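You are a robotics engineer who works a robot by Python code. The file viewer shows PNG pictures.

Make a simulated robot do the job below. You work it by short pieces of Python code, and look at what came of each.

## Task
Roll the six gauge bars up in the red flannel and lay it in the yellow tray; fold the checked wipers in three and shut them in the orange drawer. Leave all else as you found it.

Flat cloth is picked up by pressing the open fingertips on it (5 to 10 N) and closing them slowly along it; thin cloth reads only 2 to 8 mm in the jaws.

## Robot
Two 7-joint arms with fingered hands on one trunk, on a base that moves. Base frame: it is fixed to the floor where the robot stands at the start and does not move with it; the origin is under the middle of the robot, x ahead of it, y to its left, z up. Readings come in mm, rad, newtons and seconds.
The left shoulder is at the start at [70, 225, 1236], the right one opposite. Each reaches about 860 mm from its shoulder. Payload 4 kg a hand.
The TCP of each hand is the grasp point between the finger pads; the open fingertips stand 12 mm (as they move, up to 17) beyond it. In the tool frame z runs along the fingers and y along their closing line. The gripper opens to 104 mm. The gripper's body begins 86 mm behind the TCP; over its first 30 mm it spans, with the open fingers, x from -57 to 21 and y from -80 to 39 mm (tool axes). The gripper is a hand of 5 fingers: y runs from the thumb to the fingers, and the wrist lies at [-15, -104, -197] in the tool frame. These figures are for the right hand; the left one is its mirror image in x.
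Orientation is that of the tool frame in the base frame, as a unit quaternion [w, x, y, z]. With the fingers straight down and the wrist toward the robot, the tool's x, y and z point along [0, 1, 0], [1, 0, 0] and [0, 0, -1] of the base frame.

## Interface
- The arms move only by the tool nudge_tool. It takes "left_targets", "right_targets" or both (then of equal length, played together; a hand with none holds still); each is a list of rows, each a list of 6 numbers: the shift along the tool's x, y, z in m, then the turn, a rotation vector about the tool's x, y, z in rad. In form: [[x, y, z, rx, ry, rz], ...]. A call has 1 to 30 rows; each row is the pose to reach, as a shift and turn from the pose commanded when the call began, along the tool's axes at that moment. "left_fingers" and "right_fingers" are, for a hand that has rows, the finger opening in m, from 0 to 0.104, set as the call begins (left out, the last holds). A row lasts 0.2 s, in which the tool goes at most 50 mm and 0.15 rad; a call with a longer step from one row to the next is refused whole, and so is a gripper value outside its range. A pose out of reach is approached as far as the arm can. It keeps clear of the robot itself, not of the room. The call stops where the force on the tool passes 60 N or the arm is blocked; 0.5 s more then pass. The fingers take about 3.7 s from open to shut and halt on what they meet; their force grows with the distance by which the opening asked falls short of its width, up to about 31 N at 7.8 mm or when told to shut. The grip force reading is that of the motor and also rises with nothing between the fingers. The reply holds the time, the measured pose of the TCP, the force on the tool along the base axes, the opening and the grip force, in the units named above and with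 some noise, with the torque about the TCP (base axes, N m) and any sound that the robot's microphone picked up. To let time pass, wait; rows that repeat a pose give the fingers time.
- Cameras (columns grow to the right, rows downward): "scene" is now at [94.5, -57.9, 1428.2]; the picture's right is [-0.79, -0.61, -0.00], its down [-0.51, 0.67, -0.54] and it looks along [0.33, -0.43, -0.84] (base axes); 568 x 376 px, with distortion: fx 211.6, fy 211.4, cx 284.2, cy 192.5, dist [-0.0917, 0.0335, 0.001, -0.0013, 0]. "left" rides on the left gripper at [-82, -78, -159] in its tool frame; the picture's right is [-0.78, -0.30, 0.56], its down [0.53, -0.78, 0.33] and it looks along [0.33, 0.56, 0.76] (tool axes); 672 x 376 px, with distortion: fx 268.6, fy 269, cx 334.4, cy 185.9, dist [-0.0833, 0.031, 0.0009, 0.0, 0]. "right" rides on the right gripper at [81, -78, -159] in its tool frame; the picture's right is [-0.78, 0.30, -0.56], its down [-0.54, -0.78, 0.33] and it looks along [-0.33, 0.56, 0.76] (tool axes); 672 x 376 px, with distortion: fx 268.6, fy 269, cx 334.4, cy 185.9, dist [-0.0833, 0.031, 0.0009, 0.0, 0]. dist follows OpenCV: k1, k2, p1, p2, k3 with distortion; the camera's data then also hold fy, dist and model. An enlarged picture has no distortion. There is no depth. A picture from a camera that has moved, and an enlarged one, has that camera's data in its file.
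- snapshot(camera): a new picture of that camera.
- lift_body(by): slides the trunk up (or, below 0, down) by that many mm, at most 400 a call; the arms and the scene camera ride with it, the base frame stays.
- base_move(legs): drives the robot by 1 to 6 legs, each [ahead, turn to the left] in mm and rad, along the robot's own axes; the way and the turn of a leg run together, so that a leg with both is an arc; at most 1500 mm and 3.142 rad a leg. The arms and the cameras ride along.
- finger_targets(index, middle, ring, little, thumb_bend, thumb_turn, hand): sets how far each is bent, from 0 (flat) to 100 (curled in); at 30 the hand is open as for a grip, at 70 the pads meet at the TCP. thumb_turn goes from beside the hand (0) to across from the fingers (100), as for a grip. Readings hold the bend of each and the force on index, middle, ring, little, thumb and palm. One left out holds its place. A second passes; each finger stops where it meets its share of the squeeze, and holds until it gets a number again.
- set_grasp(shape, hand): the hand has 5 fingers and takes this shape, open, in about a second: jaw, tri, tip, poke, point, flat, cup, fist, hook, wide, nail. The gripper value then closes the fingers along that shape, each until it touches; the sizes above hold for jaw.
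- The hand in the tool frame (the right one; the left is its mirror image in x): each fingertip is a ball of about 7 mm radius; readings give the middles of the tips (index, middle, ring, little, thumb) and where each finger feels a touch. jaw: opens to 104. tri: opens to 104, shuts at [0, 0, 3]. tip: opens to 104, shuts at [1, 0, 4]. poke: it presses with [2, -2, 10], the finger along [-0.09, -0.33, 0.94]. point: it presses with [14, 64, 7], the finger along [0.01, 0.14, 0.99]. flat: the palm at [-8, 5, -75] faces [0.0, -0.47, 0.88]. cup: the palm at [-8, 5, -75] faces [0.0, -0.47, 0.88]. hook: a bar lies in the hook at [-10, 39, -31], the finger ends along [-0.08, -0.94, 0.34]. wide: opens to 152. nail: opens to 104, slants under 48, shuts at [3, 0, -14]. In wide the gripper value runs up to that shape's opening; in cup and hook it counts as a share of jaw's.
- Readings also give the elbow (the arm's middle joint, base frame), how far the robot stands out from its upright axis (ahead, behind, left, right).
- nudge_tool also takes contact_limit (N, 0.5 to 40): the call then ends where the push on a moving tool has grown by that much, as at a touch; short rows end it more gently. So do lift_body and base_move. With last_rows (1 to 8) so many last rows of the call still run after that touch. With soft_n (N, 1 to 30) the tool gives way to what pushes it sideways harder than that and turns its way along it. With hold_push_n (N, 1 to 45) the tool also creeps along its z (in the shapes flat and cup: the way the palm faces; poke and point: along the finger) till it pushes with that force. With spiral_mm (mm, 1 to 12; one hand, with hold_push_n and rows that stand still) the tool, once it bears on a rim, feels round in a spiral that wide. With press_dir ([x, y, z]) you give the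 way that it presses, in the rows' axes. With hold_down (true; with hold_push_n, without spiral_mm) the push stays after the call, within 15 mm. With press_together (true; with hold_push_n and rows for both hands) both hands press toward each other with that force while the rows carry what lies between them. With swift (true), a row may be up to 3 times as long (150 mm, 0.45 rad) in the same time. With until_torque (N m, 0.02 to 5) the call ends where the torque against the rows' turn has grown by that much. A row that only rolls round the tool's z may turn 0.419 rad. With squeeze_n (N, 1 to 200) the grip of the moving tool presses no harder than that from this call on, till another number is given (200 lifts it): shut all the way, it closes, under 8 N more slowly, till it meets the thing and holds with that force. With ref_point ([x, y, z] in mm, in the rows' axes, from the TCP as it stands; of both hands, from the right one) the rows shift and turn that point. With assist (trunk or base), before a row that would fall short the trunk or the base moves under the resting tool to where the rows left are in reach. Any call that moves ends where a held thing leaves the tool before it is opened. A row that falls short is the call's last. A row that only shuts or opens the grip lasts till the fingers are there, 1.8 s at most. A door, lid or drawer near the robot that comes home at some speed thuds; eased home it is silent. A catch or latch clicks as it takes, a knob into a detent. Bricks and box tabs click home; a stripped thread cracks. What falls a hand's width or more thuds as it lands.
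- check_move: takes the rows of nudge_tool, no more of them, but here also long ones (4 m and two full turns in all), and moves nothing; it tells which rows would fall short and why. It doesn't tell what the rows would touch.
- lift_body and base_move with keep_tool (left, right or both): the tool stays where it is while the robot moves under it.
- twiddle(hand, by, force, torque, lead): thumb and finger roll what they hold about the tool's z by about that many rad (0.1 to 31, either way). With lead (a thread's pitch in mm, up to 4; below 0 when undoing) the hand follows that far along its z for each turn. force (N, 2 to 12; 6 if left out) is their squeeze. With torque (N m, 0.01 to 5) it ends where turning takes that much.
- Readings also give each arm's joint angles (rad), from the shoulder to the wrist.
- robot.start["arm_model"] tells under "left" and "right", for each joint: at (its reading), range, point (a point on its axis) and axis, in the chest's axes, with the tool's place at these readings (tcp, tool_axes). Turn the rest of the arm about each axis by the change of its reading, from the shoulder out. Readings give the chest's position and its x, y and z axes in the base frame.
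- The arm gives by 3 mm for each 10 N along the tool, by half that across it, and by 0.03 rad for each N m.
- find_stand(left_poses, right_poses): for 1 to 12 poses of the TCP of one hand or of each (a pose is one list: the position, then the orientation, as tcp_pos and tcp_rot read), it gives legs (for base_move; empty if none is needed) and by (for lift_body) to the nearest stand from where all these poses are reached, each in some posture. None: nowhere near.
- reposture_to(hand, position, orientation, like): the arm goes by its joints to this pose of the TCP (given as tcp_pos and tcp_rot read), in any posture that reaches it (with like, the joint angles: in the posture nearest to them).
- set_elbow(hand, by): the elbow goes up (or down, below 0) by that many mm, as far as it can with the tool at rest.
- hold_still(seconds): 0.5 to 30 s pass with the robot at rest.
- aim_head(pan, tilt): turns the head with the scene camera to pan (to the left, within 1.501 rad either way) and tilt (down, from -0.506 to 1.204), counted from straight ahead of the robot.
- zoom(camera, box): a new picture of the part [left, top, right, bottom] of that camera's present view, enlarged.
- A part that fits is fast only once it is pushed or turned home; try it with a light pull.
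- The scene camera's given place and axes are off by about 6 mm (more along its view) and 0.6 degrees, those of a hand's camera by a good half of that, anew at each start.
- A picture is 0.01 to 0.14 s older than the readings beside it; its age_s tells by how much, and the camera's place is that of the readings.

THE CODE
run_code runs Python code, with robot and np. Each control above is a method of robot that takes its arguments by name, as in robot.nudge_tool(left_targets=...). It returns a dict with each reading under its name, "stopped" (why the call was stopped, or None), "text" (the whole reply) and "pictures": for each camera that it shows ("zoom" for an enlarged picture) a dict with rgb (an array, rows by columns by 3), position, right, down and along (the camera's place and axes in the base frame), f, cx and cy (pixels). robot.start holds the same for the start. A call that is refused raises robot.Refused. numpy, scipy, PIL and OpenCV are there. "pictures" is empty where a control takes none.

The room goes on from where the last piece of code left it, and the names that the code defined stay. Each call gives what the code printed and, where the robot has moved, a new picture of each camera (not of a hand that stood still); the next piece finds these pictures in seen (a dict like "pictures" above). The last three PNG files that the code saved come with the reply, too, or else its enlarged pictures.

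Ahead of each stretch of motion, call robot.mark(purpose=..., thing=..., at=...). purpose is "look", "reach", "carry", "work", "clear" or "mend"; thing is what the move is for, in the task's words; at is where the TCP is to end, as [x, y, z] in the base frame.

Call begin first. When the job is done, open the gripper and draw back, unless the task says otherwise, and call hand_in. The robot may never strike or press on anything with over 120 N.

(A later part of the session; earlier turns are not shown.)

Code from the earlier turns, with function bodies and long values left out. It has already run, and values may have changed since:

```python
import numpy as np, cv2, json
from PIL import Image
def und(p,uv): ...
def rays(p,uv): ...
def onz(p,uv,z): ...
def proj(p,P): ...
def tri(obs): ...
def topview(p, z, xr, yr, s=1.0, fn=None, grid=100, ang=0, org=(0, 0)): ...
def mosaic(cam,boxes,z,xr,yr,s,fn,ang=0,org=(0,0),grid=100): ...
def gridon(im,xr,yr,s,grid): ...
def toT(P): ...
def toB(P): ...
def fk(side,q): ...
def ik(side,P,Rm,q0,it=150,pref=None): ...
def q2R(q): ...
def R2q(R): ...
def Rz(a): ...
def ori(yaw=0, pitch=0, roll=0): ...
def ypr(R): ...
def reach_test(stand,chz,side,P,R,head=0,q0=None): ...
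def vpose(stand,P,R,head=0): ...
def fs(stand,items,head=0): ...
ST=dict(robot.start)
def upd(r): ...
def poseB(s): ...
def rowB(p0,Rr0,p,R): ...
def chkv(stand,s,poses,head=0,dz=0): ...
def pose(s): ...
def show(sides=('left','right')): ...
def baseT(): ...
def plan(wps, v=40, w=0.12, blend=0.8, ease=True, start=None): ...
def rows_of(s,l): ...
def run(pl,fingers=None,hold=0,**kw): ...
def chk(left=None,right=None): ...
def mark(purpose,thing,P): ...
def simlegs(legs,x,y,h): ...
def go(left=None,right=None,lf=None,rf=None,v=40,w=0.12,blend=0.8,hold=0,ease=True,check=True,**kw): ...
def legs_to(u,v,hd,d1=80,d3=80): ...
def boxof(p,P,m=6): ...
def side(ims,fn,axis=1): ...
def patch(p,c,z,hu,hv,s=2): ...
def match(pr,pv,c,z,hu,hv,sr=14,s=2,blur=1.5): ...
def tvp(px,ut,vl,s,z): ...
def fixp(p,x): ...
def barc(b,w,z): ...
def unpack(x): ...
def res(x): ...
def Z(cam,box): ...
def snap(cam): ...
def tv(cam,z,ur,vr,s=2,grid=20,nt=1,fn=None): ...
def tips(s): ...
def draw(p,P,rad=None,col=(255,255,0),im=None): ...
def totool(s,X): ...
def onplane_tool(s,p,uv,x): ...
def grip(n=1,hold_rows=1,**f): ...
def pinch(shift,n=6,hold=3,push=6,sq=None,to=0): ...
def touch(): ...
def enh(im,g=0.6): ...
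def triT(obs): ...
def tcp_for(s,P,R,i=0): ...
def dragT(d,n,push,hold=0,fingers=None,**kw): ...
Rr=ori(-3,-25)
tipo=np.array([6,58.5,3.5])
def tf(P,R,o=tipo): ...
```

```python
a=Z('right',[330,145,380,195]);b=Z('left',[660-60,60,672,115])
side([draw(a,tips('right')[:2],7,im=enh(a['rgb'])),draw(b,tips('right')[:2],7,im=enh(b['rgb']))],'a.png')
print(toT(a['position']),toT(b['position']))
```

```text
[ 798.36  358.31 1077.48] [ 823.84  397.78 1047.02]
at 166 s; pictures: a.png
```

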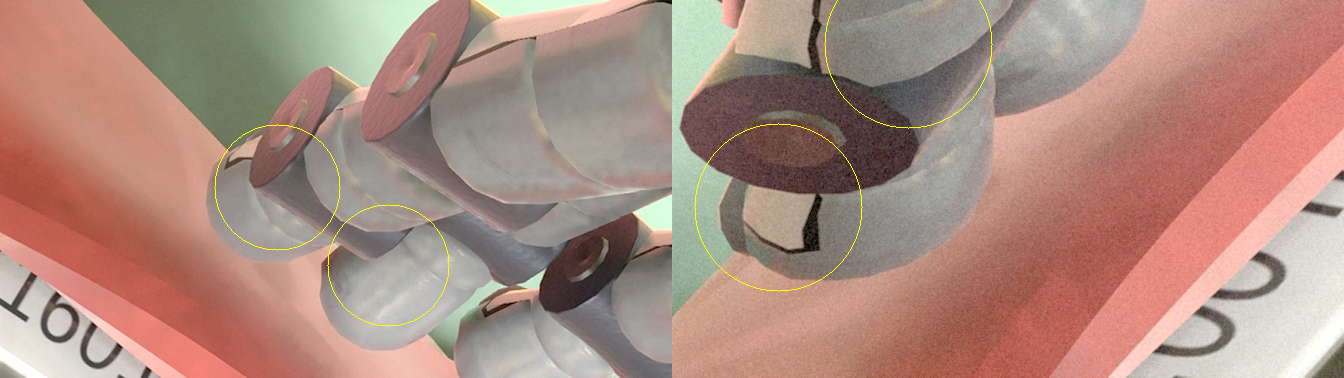

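```python
go(left=[((925,500,890),ori(-35,0))],v=35)
go(right=[(tf((854,279,850),Rr),Rr),(tf((859,279,833),Rr),Rr)],v=7)
grip(n=5,right=104,hold_push_n=4);show(['right']);touch();print(tips('right'))
side([enh(Z('right',[250,100,450,280])['rgb']),enh(Z('left',[470,0,672,200])['rgb'])],'a.png')
```

```text
t 170.1 stopped None
right [805.5 276.5 856.8] ypr [ -3.2 -24.5  -0.1] open 104.9 grip 0.1 F [2.7 0.4 4. ] ff [0.0, 0.0, 0.0, 0.0, 0.0, 0.1] elb [ 628.    8. 1150.] q [1.3, 0.43, -1.66, 1.51, 1.12, -1.27, 1.17]
  > right joints allow a turn about the tool's z of: [1.745, -1.92]
   left_wrist_torque: [-0.01, 0.19, 0.1]
   right_wrist_torque: [-0.08, 0.02, -0.07]
[[857.06 279.43 830.03]
 [856.85 262.41 828.97]
 [858.65 244.99 832.16]
 [861.16 231.88 850.61]
 [749.6  279.08 879.41]]
at 170 s; pictures: scene, right, left, a.png
```

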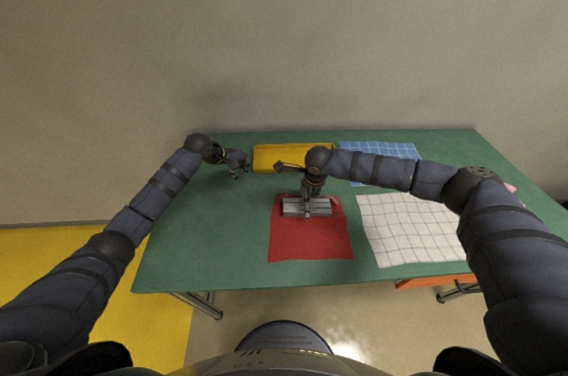

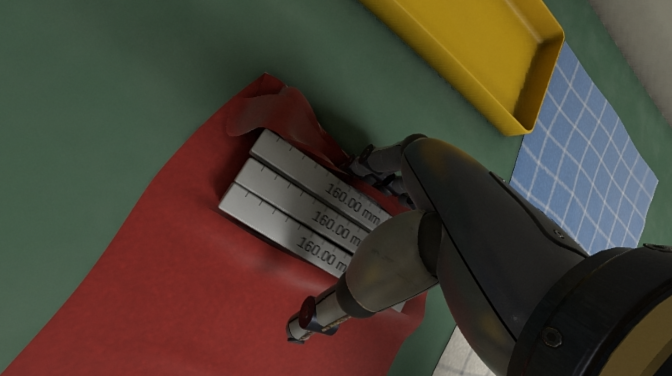

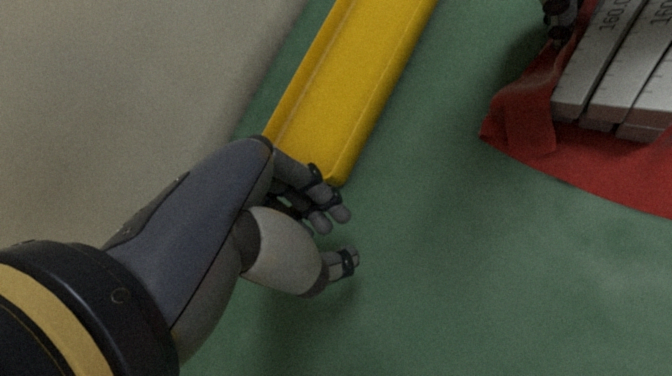

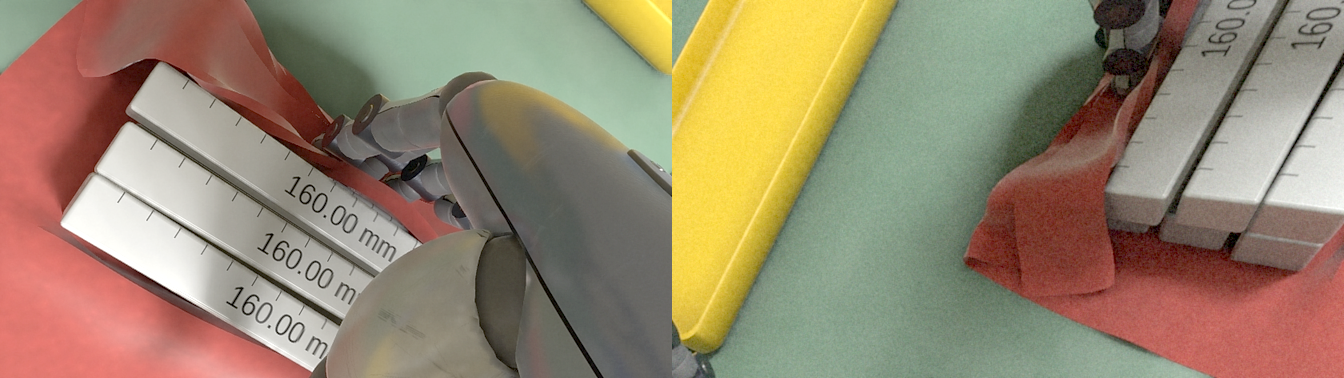

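```python
def drag(d,n,push,hold=0,fingers=None,**kw):
    # horizontal drag, pressing straight down
    a={}
    for s,D in d.items():
        p,R=pose(s);t=R.T@np.array(D,float)/1000
        a[s+'_targets']=[[float(x) for x in t*min(1,(i+1)/n)]+[0,0,0] for i in range(n+hold)]
        if fingers and s in fingers: a[s+'_fingers']=fingers[s]/1000
    pd=R.T@np.array([0,0,-1.])
    return upd(robot.nudge_tool(**a,hold_push_n=push,press_dir=[float(x) for x in pd],**kw))
drag({'right':(35,0,0)},7,3);show(['right']);touch();print(tips('right')[:2])
side([enh(Z('right',[230,100,450,280])['rgb']),enh(Z('left',[440,0,672,200])['rgb'])],'a.png')
```

```text
t 171.9 stopped None
right [838.8 276.1 856.7] ypr [ -3.1 -25.   -0.2] open 105.7 grip 0.0 F [-0.2 -0.3  3.1] ff [0.0, 0.0, 0.1, 0.1, 0.0, 0.1] elb [ 636.   27. 1148.] q [1.3, 0.37, -1.63, 1.34, 1.17, -1.25, 1.05]
  > right joints allow a turn about the tool's z of: [1.396, -1.571]
   left_wrist_torque: [-0.02, 0.19, 0.1]
   right_wrist_torque: [-0.14, -0.03, 0.0]
[[890.07 279.16 829.47]
 [891.73 261.75 829.11]]
at 172 s; pictures: scene, right, a.png
```

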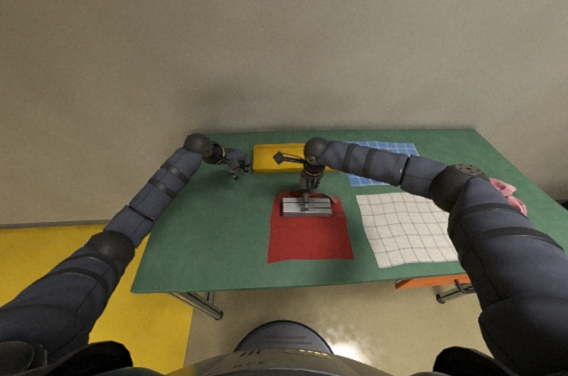

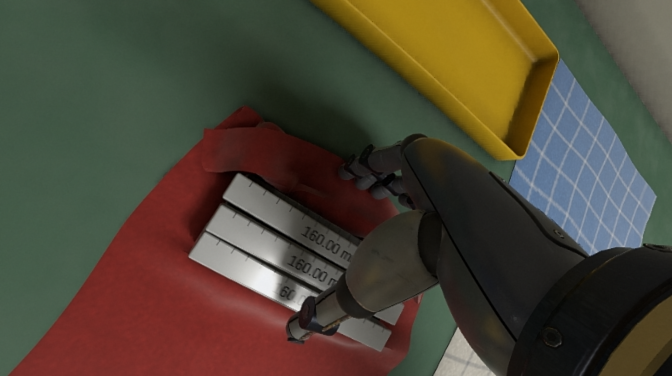

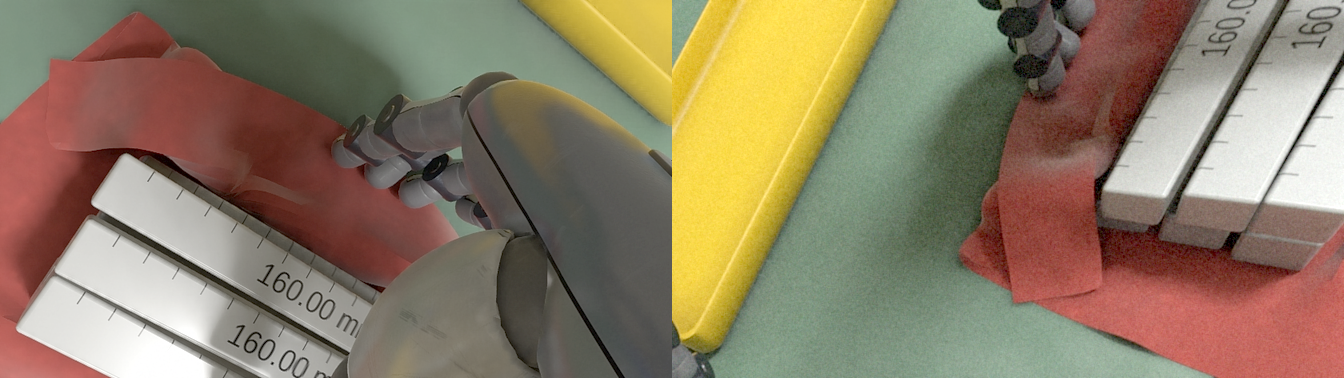

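```python
drag({'right':(60,0,0)},10,3);show(['right']);touch();print(tips('right')[:2])
side([enh(Z('right',[130,80,450,300])['rgb']),enh(Z('left',[380,0,672,220])['rgb'])],'a.png')
```

```text
t 174.9 stopped None
right [899.2 276.  856.2] ypr [ -3.2 -25.1  -0.2] open 105.7 grip 0.0 F [-0.2  0.5  2.7] ff [0.1, 0.0, 0.1, 0.1, 0.0, 0.1] elb [ 649.   74. 1146.] q [1.3, 0.22, -1.58, 0.98, 1.23, -1.22, 0.83]
  > right joints allow a turn about the tool's z of: [0.873, -1.047]
   left_wrist_torque: [-0.03, 0.22, 0.07]
   right_wrist_torque: [-0.17, -0.17, -0.21]
[[950.48 278.91 828.89]
 [951.04 262.75 828.49]]
at 175 s; pictures: scene, right, a.png
```

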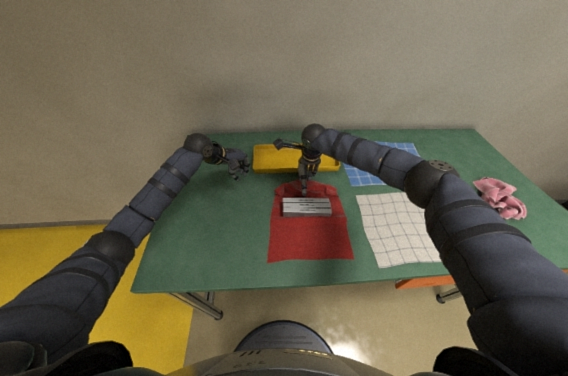

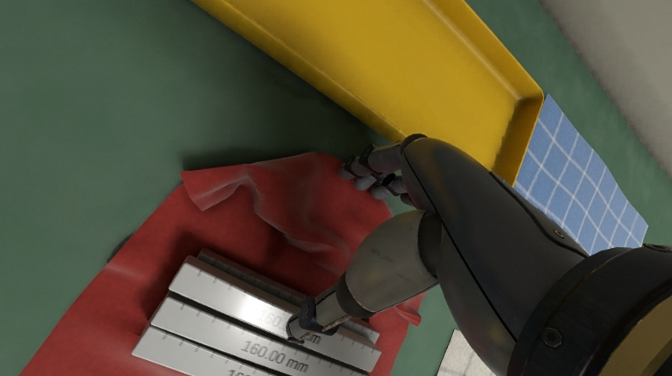

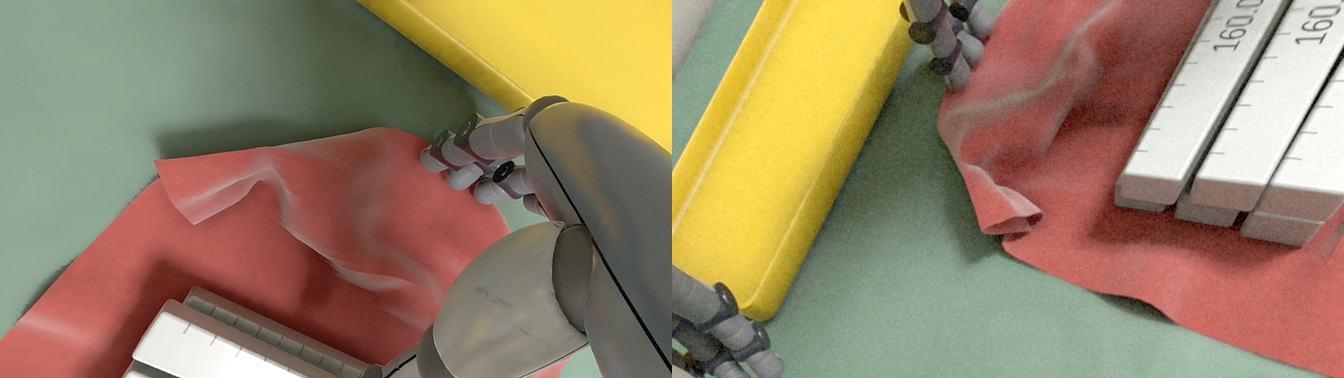

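```python
side([enh(tv('scene',828,(740,1000),(110,420),2.2)),enh(tv('right',828,(740,1000),(110,420),2.2))],'a.png')
side([enh(Z('scene',[262,172,312,215])['rgb']),enh(Z('scene',[308,172,358,215])['rgb'])],'b.png')
```

```text
at 175 s; pictures: a.png, b.png
```

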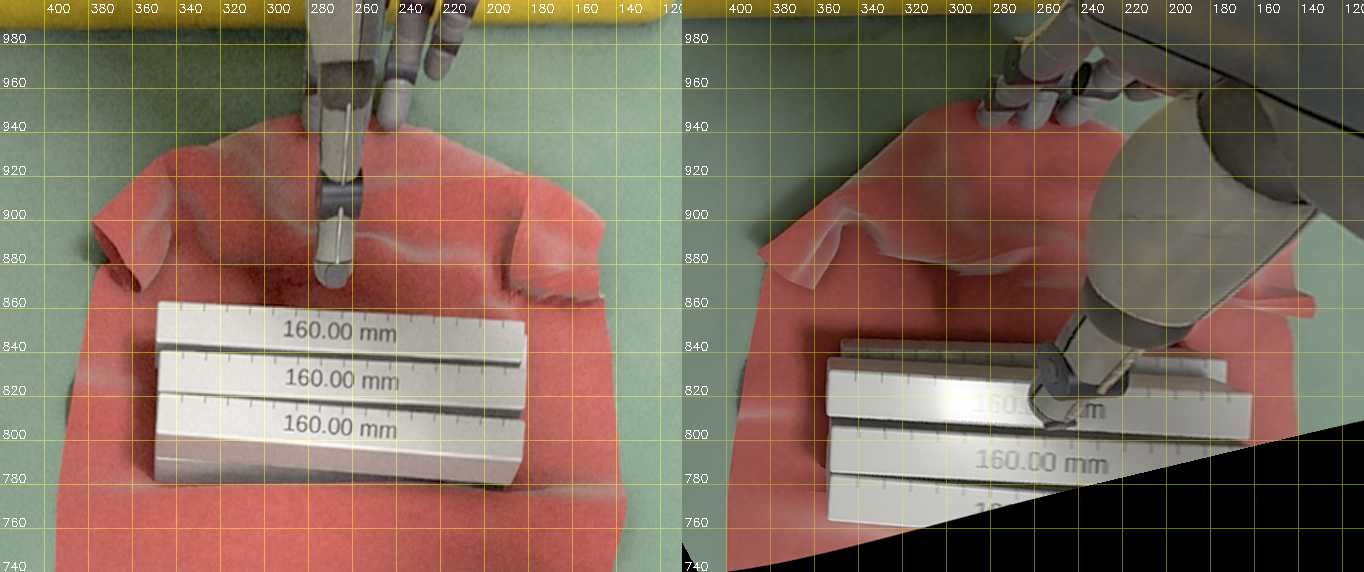

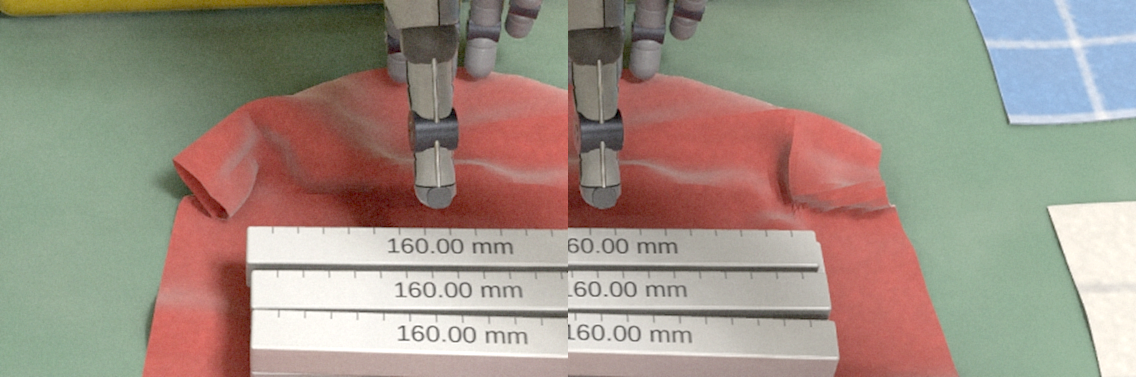

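```python
to16={'right':np.array([6,15,4.]),'left':np.array([-6,15,4.])}
Rl,Rr=ori(-22,-7),ori(22,-7)
mark('mend','far edge of the red flannel',tf((924,200,833),Rr,to16['right']))
go(right=[(pose('right')[0]+[0,0,25],None),(tf((924,200,865),Rr,to16['right']),Rr)],rf=16,v=[12,20],w=0.06,hold=3)
go(left=[(tf((920,345,872),Rl,to16['left']),Rl),(tf((918,338,850),Rl,to16['left']),Rl)],right=[(tf((924,200,858),Rr,to16['right']),Rr),(tf((924,200,846),Rr,to16['right']),Rr)],v=[35,12]);show()
side([enh(tv('left',830,(840,1000),(250,420),3.5,10)),enh(tv('right',830,(840,1000),(120,290),3.5,10))],'a.png')
print(tips('left')[:2],tips('right')[:2])
```

```text
t 180.3 stopped None
left [906.6 349.3 855.6] ypr [-22.3  -6.8  -0.1] open 15.6 grip 0.0 F [ 1.2 -0.  -0.3] ff [0.0, 0.0, 0.1, 0.0, 0.0, 0.1] elb [ 614.  606. 1023.] q [0.84, 0.13, -0.86, 1.24, 0.47, -1.27, 0.42]
right [913.1 188.8 852.1] ypr [22.3 -6.7  0. ] open 14.0 grip 0.2 F [ 0.   0.  -0.3] ff [0.0, 0.1, 0.0, 0.0, 0.1, 0.0] elb [ 602.  -33. 1141.] q [1.24, 0.57, -1.57, 1.29, 1.14, -0.83, 0.41]
  > left joints allow a turn about the tool's z of: [1.222, -1.222]
  > right joints allow a turn about the tool's z of: [1.92, -1.047]
[[917.97 337.34 849.27]
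 [923.63 353.5  849.45]] [[924.73 199.78 846.21]
 [930.92 183.84 845.95]]
at 180 s; pictures: scene, right, left, a.png
```

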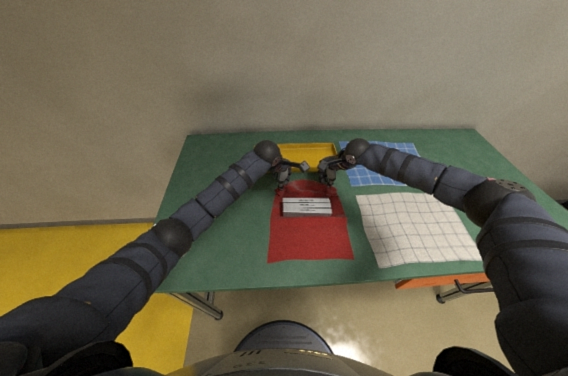

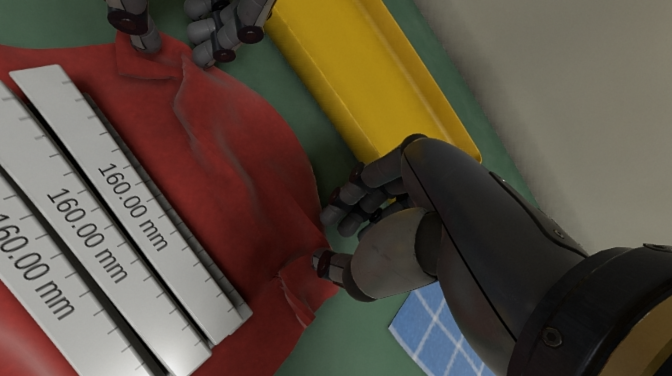

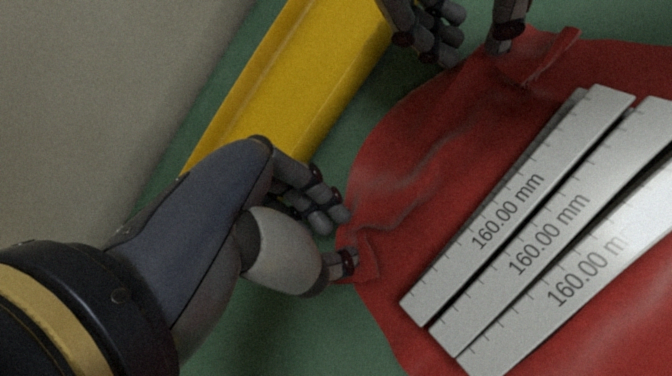

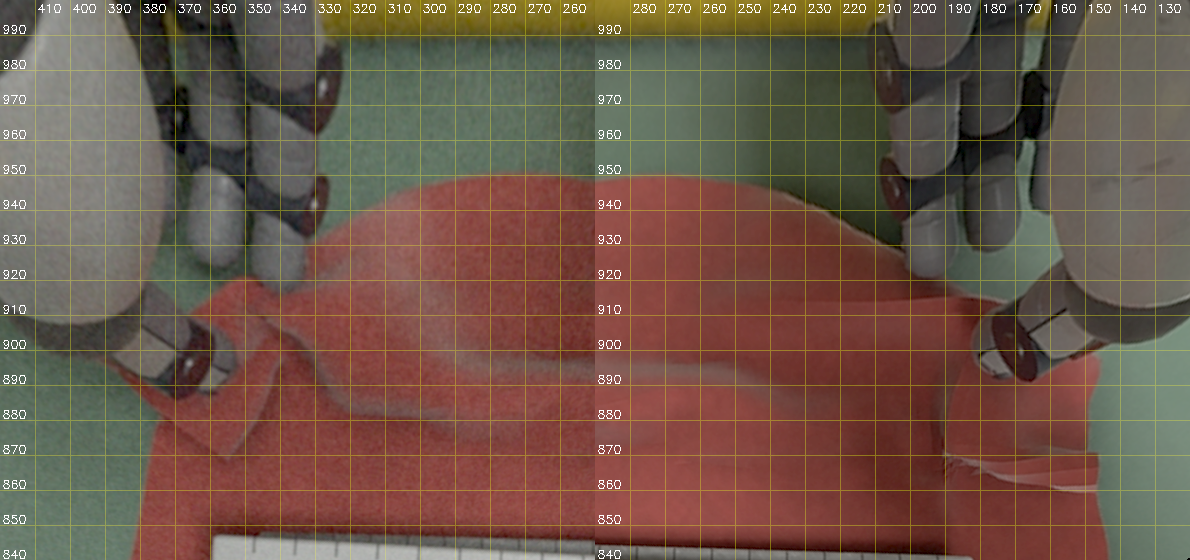

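```python
pl,pr=pose('left')[0],pose('right')[0]
go(left=[((pl[0]+1,pl[1]-3,837.5),None)],right=[((pr[0],pr[1]+5,836.5),None)],v=8)
grip(n=4,left=16,right=16,hold_push_n=3)
a={}
for s,D in(('left',(42,10,0)),('right',(35,-8,0))):
    p,R=pose(s);t=R.T@np.array(D,float)/1000;a[s+'_targets']=[[float(x) for x in t*min(1,(i+1)/8)]+[0,0,0] for i in range(8)]
upd(robot.nudge_tool(**a,hold_push_n=3));show();touch()
side([enh(tv('left',825,(840,1000),(250,420),3.5,10)),enh(tv('right',825,(840,1000),(120,290),3.5,10))],'a.png')
print(tips('left')[[0,1,4]],tips('right')[[0,1,4]])
```

```text
t 184.7 stopped None
left [947.1 355.4 834. ] ypr [-22.5  -6.6  -0.3] open 16.4 grip 0.1 F [-1.8 -1.   4.1] ff [0.0, 0.0, 0.7, 0.1, 0.1, 0.0] elb [ 628.  582. 1040.] q [0.9, 0.06, -0.84, 0.96, 0.51, -1.12, 0.3]
right [945.8 186.4 833.8] ypr [22.4 -6.6  0.1] open 15.6 grip 0.2 F [-1.3  2.2  1.8] ff [0.1, 0.0, 0.1, 0.0, 0.0, 0.1] elb [ 617.   -1. 1128.] q [1.21, 0.46, -1.54, 1.05, 1.23, -0.78, 0.24]
  > left joints allow a turn about the tool's z of: [0.698, -1.047]
  > right joints allow a turn about the tool's z of: [1.571, -0.698]
   left_wrist_torque: [0.04, 0.04, 0.24]
   left_touch: [-, -, [31.8, 40.5, -20.9], -, -]
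   right_wrist_torque: [-0.11, 0.08, -0.22]
[[956.96 344.77 829.2 ]
 [964.22 359.51 827.88]
 [932.1  361.49 832.85]] [[958.16 198.19 829.24]
 [963.67 181.43 827.65]
 [930.33 179.36 832.76]]
at 185 s; pictures: scene, right, left, a.png
```

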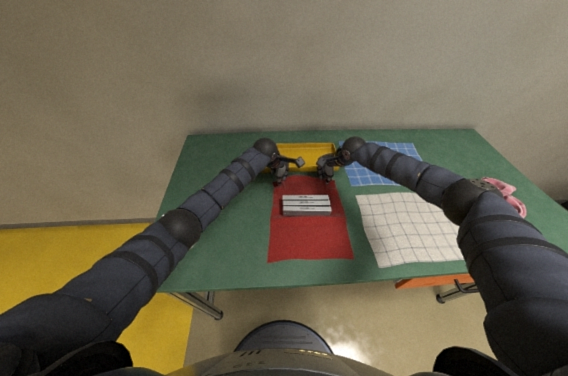

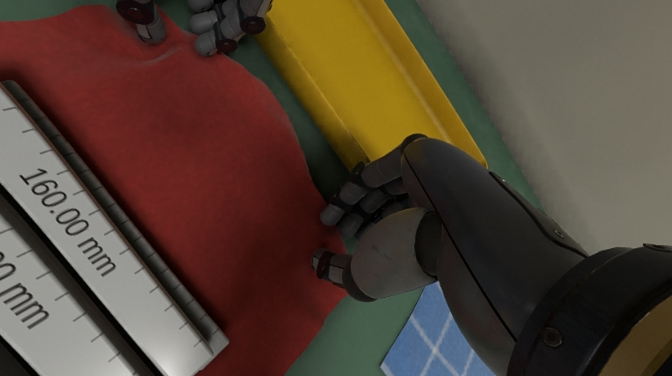

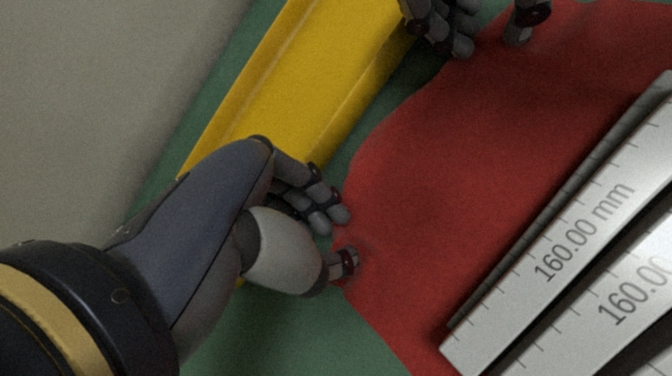

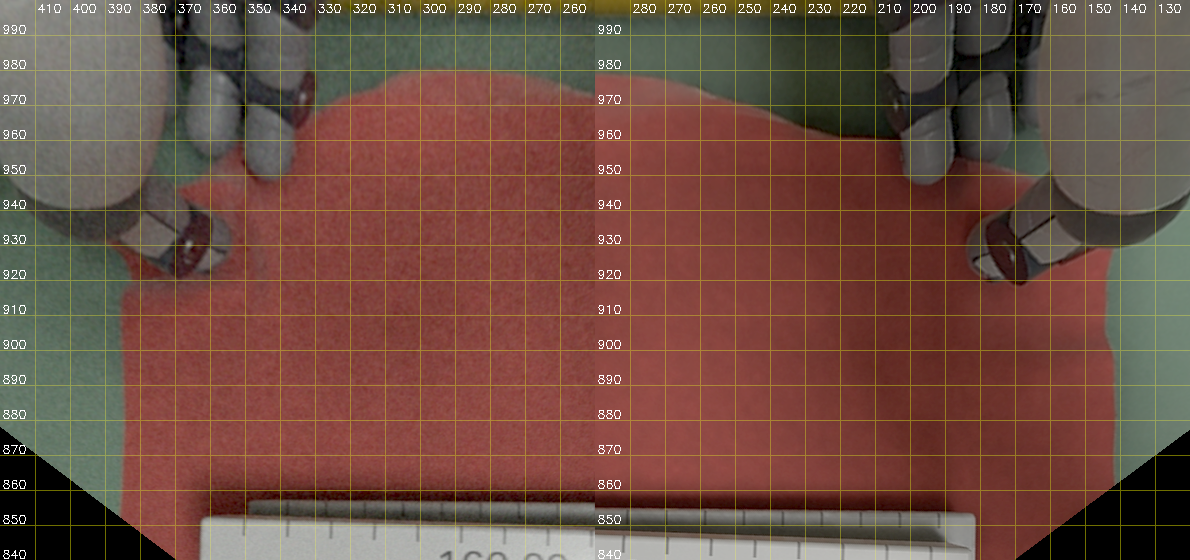

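```python
mark('work','far edge of the red flannel',(938,358,833))
L={}
for s,yw in(('left',-22.5),('right',22.4)):
    P=tips(s)[0];R=ori(yw,-1.5);L[s]=[(tcp_for(s,P+[-1.5,0,-1],R),R)]
run(plan(L,10,0.04),hold=2,hold_push_n=6);show();touch();print(tips('left')[[0,1,4]],tips('right')[[0,1,4]])
pinch({'left':-8,'right':-8},n=4,hold=2,push=6,sq=20);show()
print(ST['left_fingertips'],ST['right_fingertips'])
side([enh(Z('right',[60,0,300,135])['rgb']),enh(Z('left',[380,0,620,135])['rgb'])],'b.png')
```

```text
t 186.0 stopped None
left [945.7 355.9 833.4] ypr [-22.2  -1.4   0.1] open 16.0 grip 0.0 F [-0.6 -1.3  6.9] ff [0.0, 0.0, 0.0, 0.1, 0.0, 0.0] elb [ 617.  598. 1025.] q [0.84, 0.1, -0.84, 1.07, 0.44, -1.06, 0.36]
right [944.6 186.1 832.9] ypr [22.1 -1.1 -0.2] open 14.0 grip 0.0 F [ 1.3 -0.1  7.1] ff [0.0, 0.0, 0.0, 0.0, 0.0, 0.0] elb [ 604.  -19. 1123.] q [1.18, 0.52, -1.54, 1.15, 1.12, -0.69, 0.34]
  > left joints allow a turn about the tool's z of: [0.873, -1.222]
  > right joints allow a turn about the tool's z of: [1.745, -0.873]
   left_wrist_torque: [0.18, 0.14, 0.08]
   right_wrist_torque: [0.32, 0.05, 0.08]
[[957.02 344.82 829.22]
 [963.22 360.01 828.64]
 [930.78 361.93 830.8 ]] [[956.81 197.16 828.07]
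 [962.87 181.16 828.24]
 [929.18 179.16 830.23]]
t 187.7 stopped None
left [939.5 359.4 833.5] ypr [-22.2  -1.7   0.2] open 0.0 grip 20.2 F [-0.2 -2.1  6.3] ff [0.0, 0.0, 0.1, 0.0, 0.0, 0.0] elb [ 613.  604. 1021.] q [0.83, 0.12, -0.84, 1.12, 0.44, -1.08, 0.37]
right [937.8 183.2 832.5] ypr [22.1 -1.4 -0.3] open 0.0 grip 20.0 F [1.8 0.2 4.1] ff [0.0, 0.0, 0.0, 0.0, 0.0, 0.0] elb [ 601.  -25. 1123.] q [1.18, 0.55, -1.54, 1.19, 1.1, -0.69, 0.36]
  > left joints allow a turn about the tool's z of: [1.047, -1.222]
  > right joints allow a turn about the tool's z of: [1.92, -0.873]
[[-6.4, 4.6, 5.5], [9.6, 0.4, 3.9], [26.5, 0.4, 0.8], [42.6, 1.1, -11.9], [0.9, -1.5, 3.7]] [[4.8, 4.7, 4.0], [-10.4, 2.8, 5.5], [-27.9, -1.3, 0.9], [-43.0, 0.3, -12.4], [-1.5, -4.5, 3.0]]
at 188 s; pictures: scene, right, left, b.png
```

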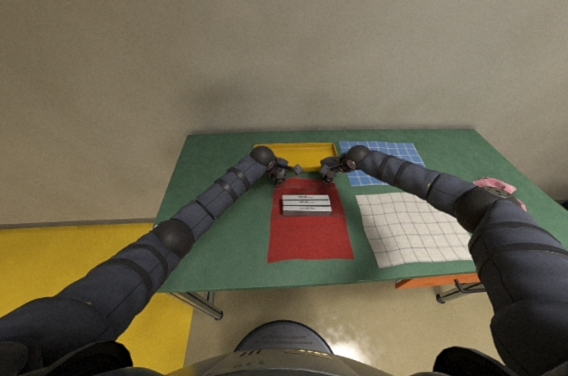

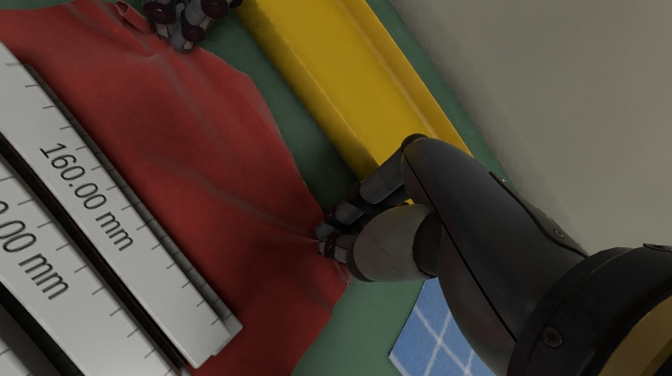

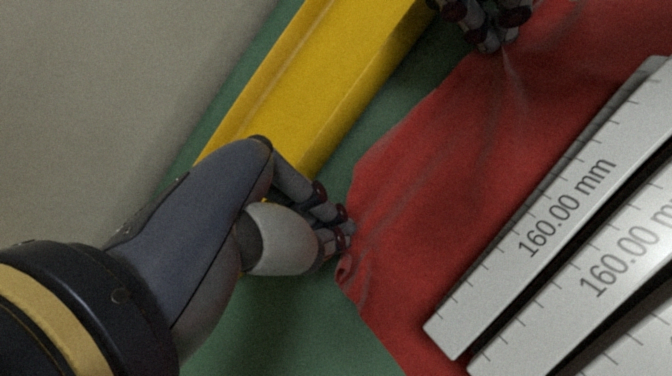

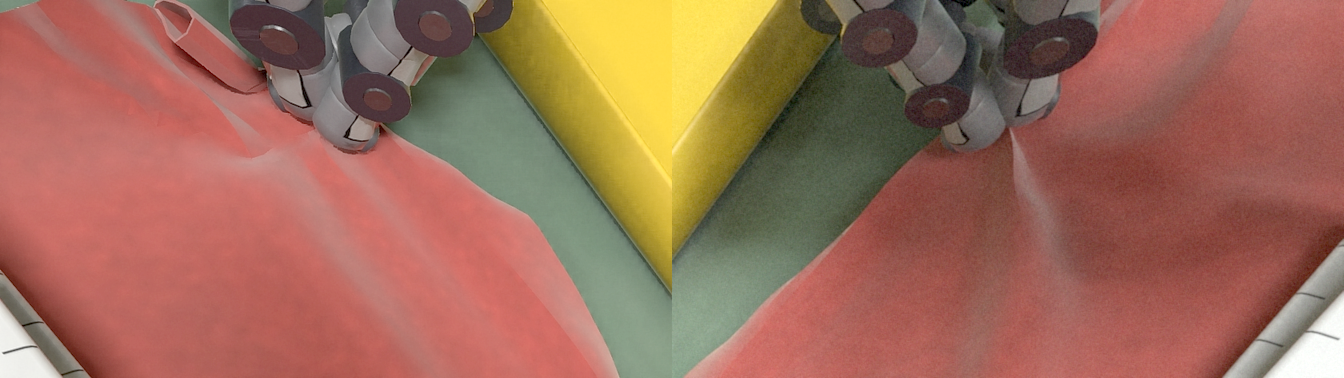

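```python
go(left=[((933,359,850),None),((912,359,872),ori(-22,3))],right=[((931,183,850),None),((910,183,872),ori(22,3))],v=12);show()
side([enh(Z('right',[0,0,340,190])['rgb']),enh(Z('left',[332,0,672,190])['rgb'])],'b.png')
enh(tv('scene',856,(740,900),(150,390),3,10,fn='a.png'));
```

```text
t 189.7 stopped None
left [911.9 359.3 867.2] ypr [-22.    2.5   0.1] open 0.0 grip 2.9 F [ 0.6  0.4 -0.8] ff [0.0, 0.1, 0.1, 0.1, 0.0, 0.1] elb [ 595.  632. 1005.] q [0.75, 0.2, -0.83, 1.4, 0.37, -1.17, 0.47]
right [910.1 181.8 869. ] ypr [21.9  2.3  0.1] open 0.0 grip 19.5 F [-0.1  0.1 -0.3] ff [0.0, 0.0, 0.0, 0.0, 0.1, 0.0] elb [ 576.  -64. 1134.] q [1.18, 0.69, -1.51, 1.46, 0.95, -0.73, 0.54]
  > left joints allow a turn about the tool's z of: [1.571, -1.396]
  > right joints allow a turn about the tool's z of: [2.443, -1.396]
at 190 s; pictures: scene, right, left, b.png, a.png
```

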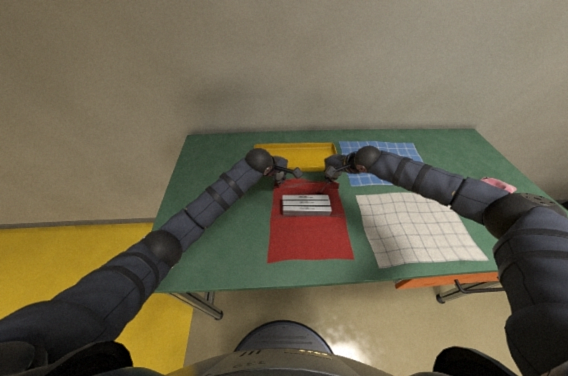

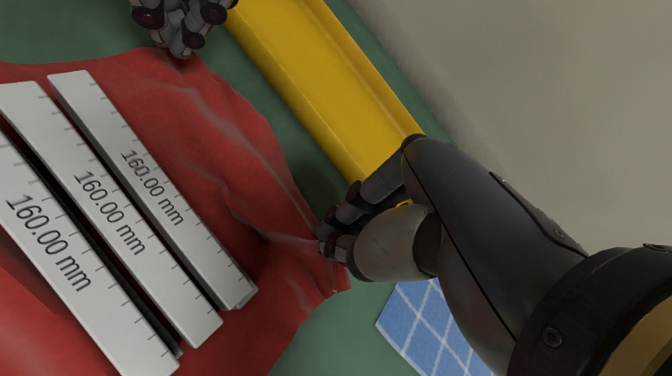

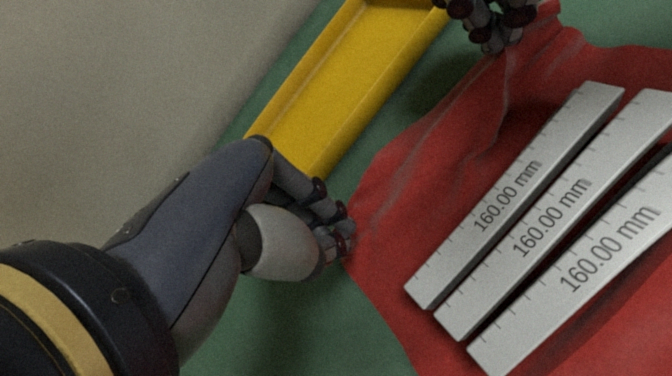

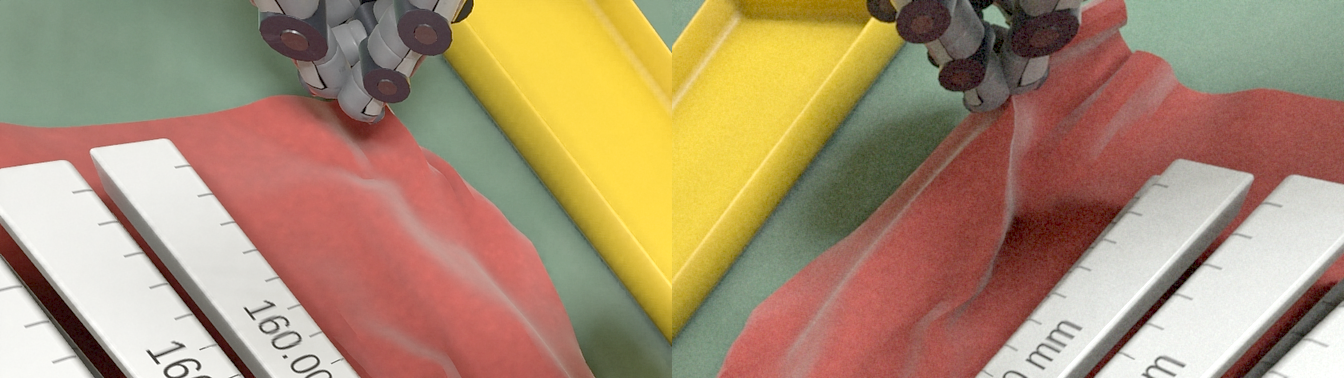

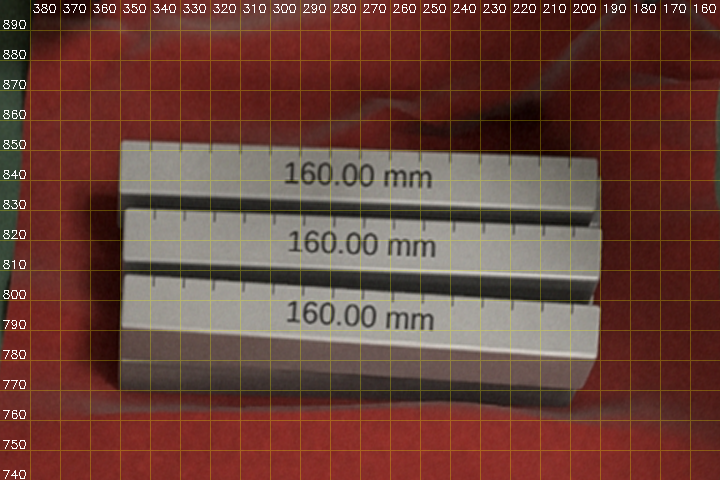

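```python
print(ST['left_fingertips'],ST['left_bend'],ST['right_fingertips'])
side([enh(tv('left',828,(840,1000),(230,420),3.3,10)),enh(tv('scene',828,(840,1000),(230,420),3.3,10))],'a.png')
Image.fromarray(enh(Z('right',[100,20,300,135])['rgb'])).save('b.png')
```

```text
[[-6.9, 5.6, 4.8], [12.0, 2.3, 2.9], [28.4, 3.8, 0.1], [42.7, 4.5, -12.0], [0.3, -3.1, 2.0]] [69.0, 71.0, 71.0, 71.0, 70.0, 100.0] [[4.8, 4.7, 4.0], [-10.4, 2.8, 5.5], [-27.9, -1.3, 0.9], [-43.0, 0.3, -12.4], [-1.5, -4.5, 3.0]]
at 190 s; pictures: a.png, b.png
```

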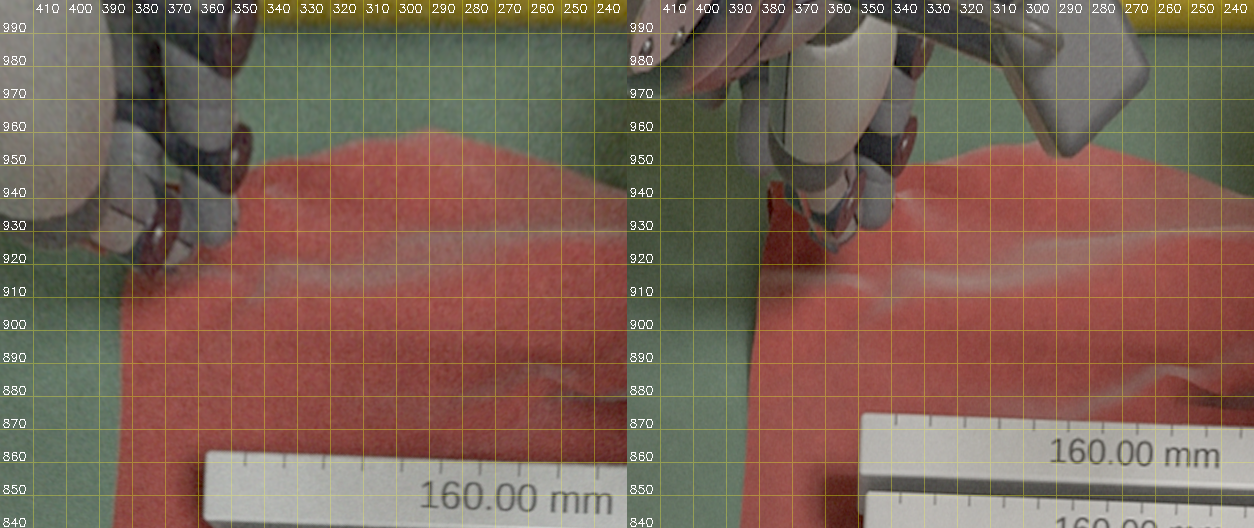

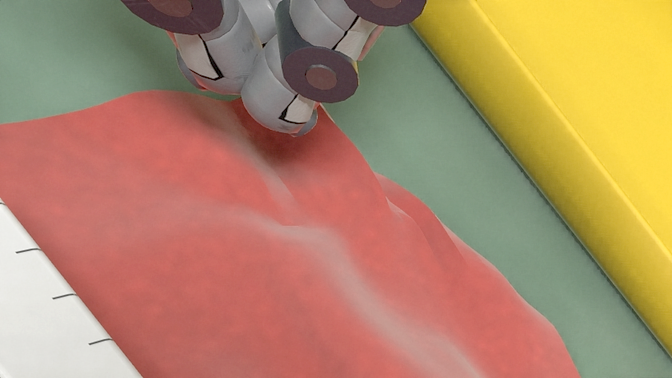

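```python
Rl=ori(-14,0.8)
mark('mend','far edge of the red flannel',tf((944,347,829),Rl,to16['left']))
go(left=[(tf((944,347,850),Rl,to16['left']),Rl),(tf((944,347,833),Rl,to16['left']),Rl)],lf=18,v=[12,7],hold=0)
grip(n=5,left=18,hold_push_n=7);show(['left']);touch();print(tips('left')[[0,1,4]])
a=enh(Z('right',[100,20,300,135])['rgb'])
pinch({'left':-8},n=4,hold=2,push=7,sq=20);show(['left']);print(ST['left_fingertips'])
side([a,enh(Z('right',[100,20,300,135])['rgb'])],'b.png')
```

```text
t 193.1 stopped None
left [931.5 355.9 831.4] ypr [-13.9   1.2   0.1] open 12.9 grip 3.9 F [ 2.1 -0.8  4.6] ff [0.0, 0.1, 0.1, 0.1, 0.0, 0.1] elb [ 597.  602. 1004.] q [0.76, 0.11, -0.83, 1.21, 0.26, -1.12, 0.58]
  > left joints allow a turn about the tool's z of: [1.396, -1.047]
   left_wrist_torque: [-0.09, 0.17, 0.06]
   right_wrist_torque: [0.17, -0.14, -0.28]
[[940.07 347.93 829.2 ]
 [944.92 364.55 828.94]
 [926.14 354.68 831.3 ]]
t 194.8 stopped None
left [924.1 356.6 831.9] ypr [-13.9   1.4  -0. ] open 5.5 grip 20.0 F [ 2.  -1.5  7.3] ff [0.0, 0.1, 0.1, 0.0, 0.1, 0.0] elb [ 593.  607. 1000.] q [0.74, 0.12, -0.83, 1.25, 0.25, -1.13, 0.59]
  > left joints allow a turn about the tool's z of: [1.396, -1.047]
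[[-5.7, 9.7, 3.1], [11.0, 4.4, 1.9], [26.6, 4.2, 0.1], [41.3, 5.7, -12.2], [-1.2, -2.3, -0.1]]
at 195 s; pictures: scene, left, b.png
```

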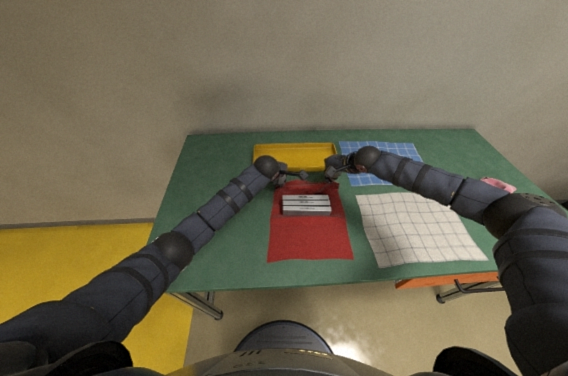

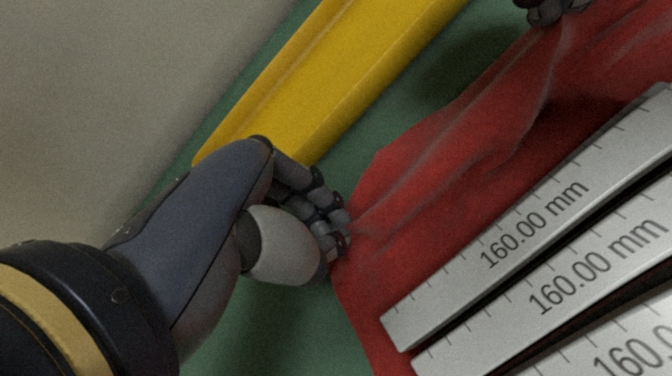

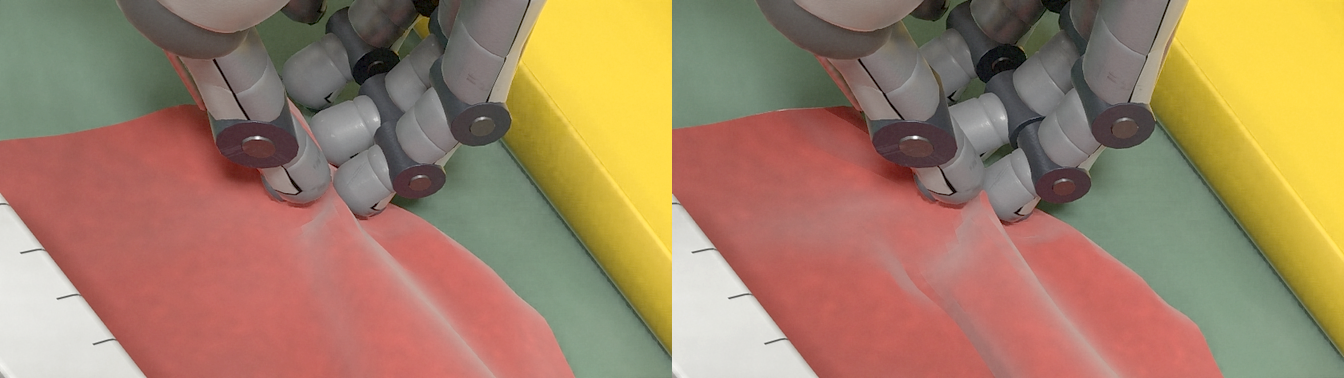

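```python
mark('work','far edge of the red flannel over the bars',(795,357,870))
go(left=[((920,356,850),None),((910,357,870),ori(-16,3))],right=[(None,None),((909,182,870),ori(18,3))],v=12);show()
if ST['left_grasp_force']>12 and ST['right_grasp_force']>12:
    go(left=[((880,357,888),ori(-16,8)),((850,357,892),ori(-16,15)),((822,357,884),ori(-16,24)),((802,357,874),ori(-16,30))],right=[((878,183,888),ori(16,8)),((847,183,892),ori(16,15)),((818,183,884),ori(16,24)),((798,183,874),ori(16,30))],v=[20,20,16,10],w=0.08);show()
side([enh(Z('right',[0,0,400,225])['rgb']),enh(Z('left',[272,0,672,225])['rgb'])],'b.png')
tv('scene',856,(740,900),(130,410),3,10,fn='a.png');
```

```text
t 196.2 stopped None
left [909.1 359.1 865.1] ypr [-15.9   2.5   0.1] open 3.5 grip 20.1 F [ 0.8  0.8 -0.2] ff [0.1, 0.1, 0.1, 0.1, 0.0, 0.0] elb [591. 622. 999.] q [0.73, 0.17, -0.82, 1.41, 0.27, -1.23, 0.57]
right [910.2 182.1 869.5] ypr [18.1  3.2  0.2] open 0.0 grip 19.8 F [-0.2  0.2 -0.1] ff [0.0, 0.1, 0.0, 0.1, 0.1, 0.1] elb [ 574.  -64. 1129.] q [1.16, 0.69, -1.49, 1.49, 0.85, -0.76, 0.66]
  > left joints allow a turn about the tool's z of: [1.745, -1.222]
  > right joints allow a turn about the tool's z of: [2.443, -1.571]
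t 198.5 stopped None
left [802.6 357.2 873.7] ypr [-16.   30.3  -0.1] open 0.8 grip 20.2 F [1.8 2.2 0.1] ff [0.0, 0.0, 0.0, 0.1, 0.0, 0.0] elb [465. 685. 935.] q [0.28, 0.35, -0.91, 1.94, -0.43, -0.99, 0.94]
right [797.5 183.5 873.4] ypr [16.  30.1 -0.3] open 0.0 grip 20.3 F [-0.8  1.1  0.3] ff [0.0, 0.1, 0.0, 0.0, 0.0, 0.1] elb [ 443. -126. 1072.] q [0.6, 0.97, -1.25, 2.03, -0.34, -0.71, 1.43]
  > left joints allow a turn about the tool's z of: [1.571, -0.873]
  > right joints allow a turn about the tool's z of: [2.269, -5.236]
at 199 s; pictures: scene, right, left, b.png, a.png
```

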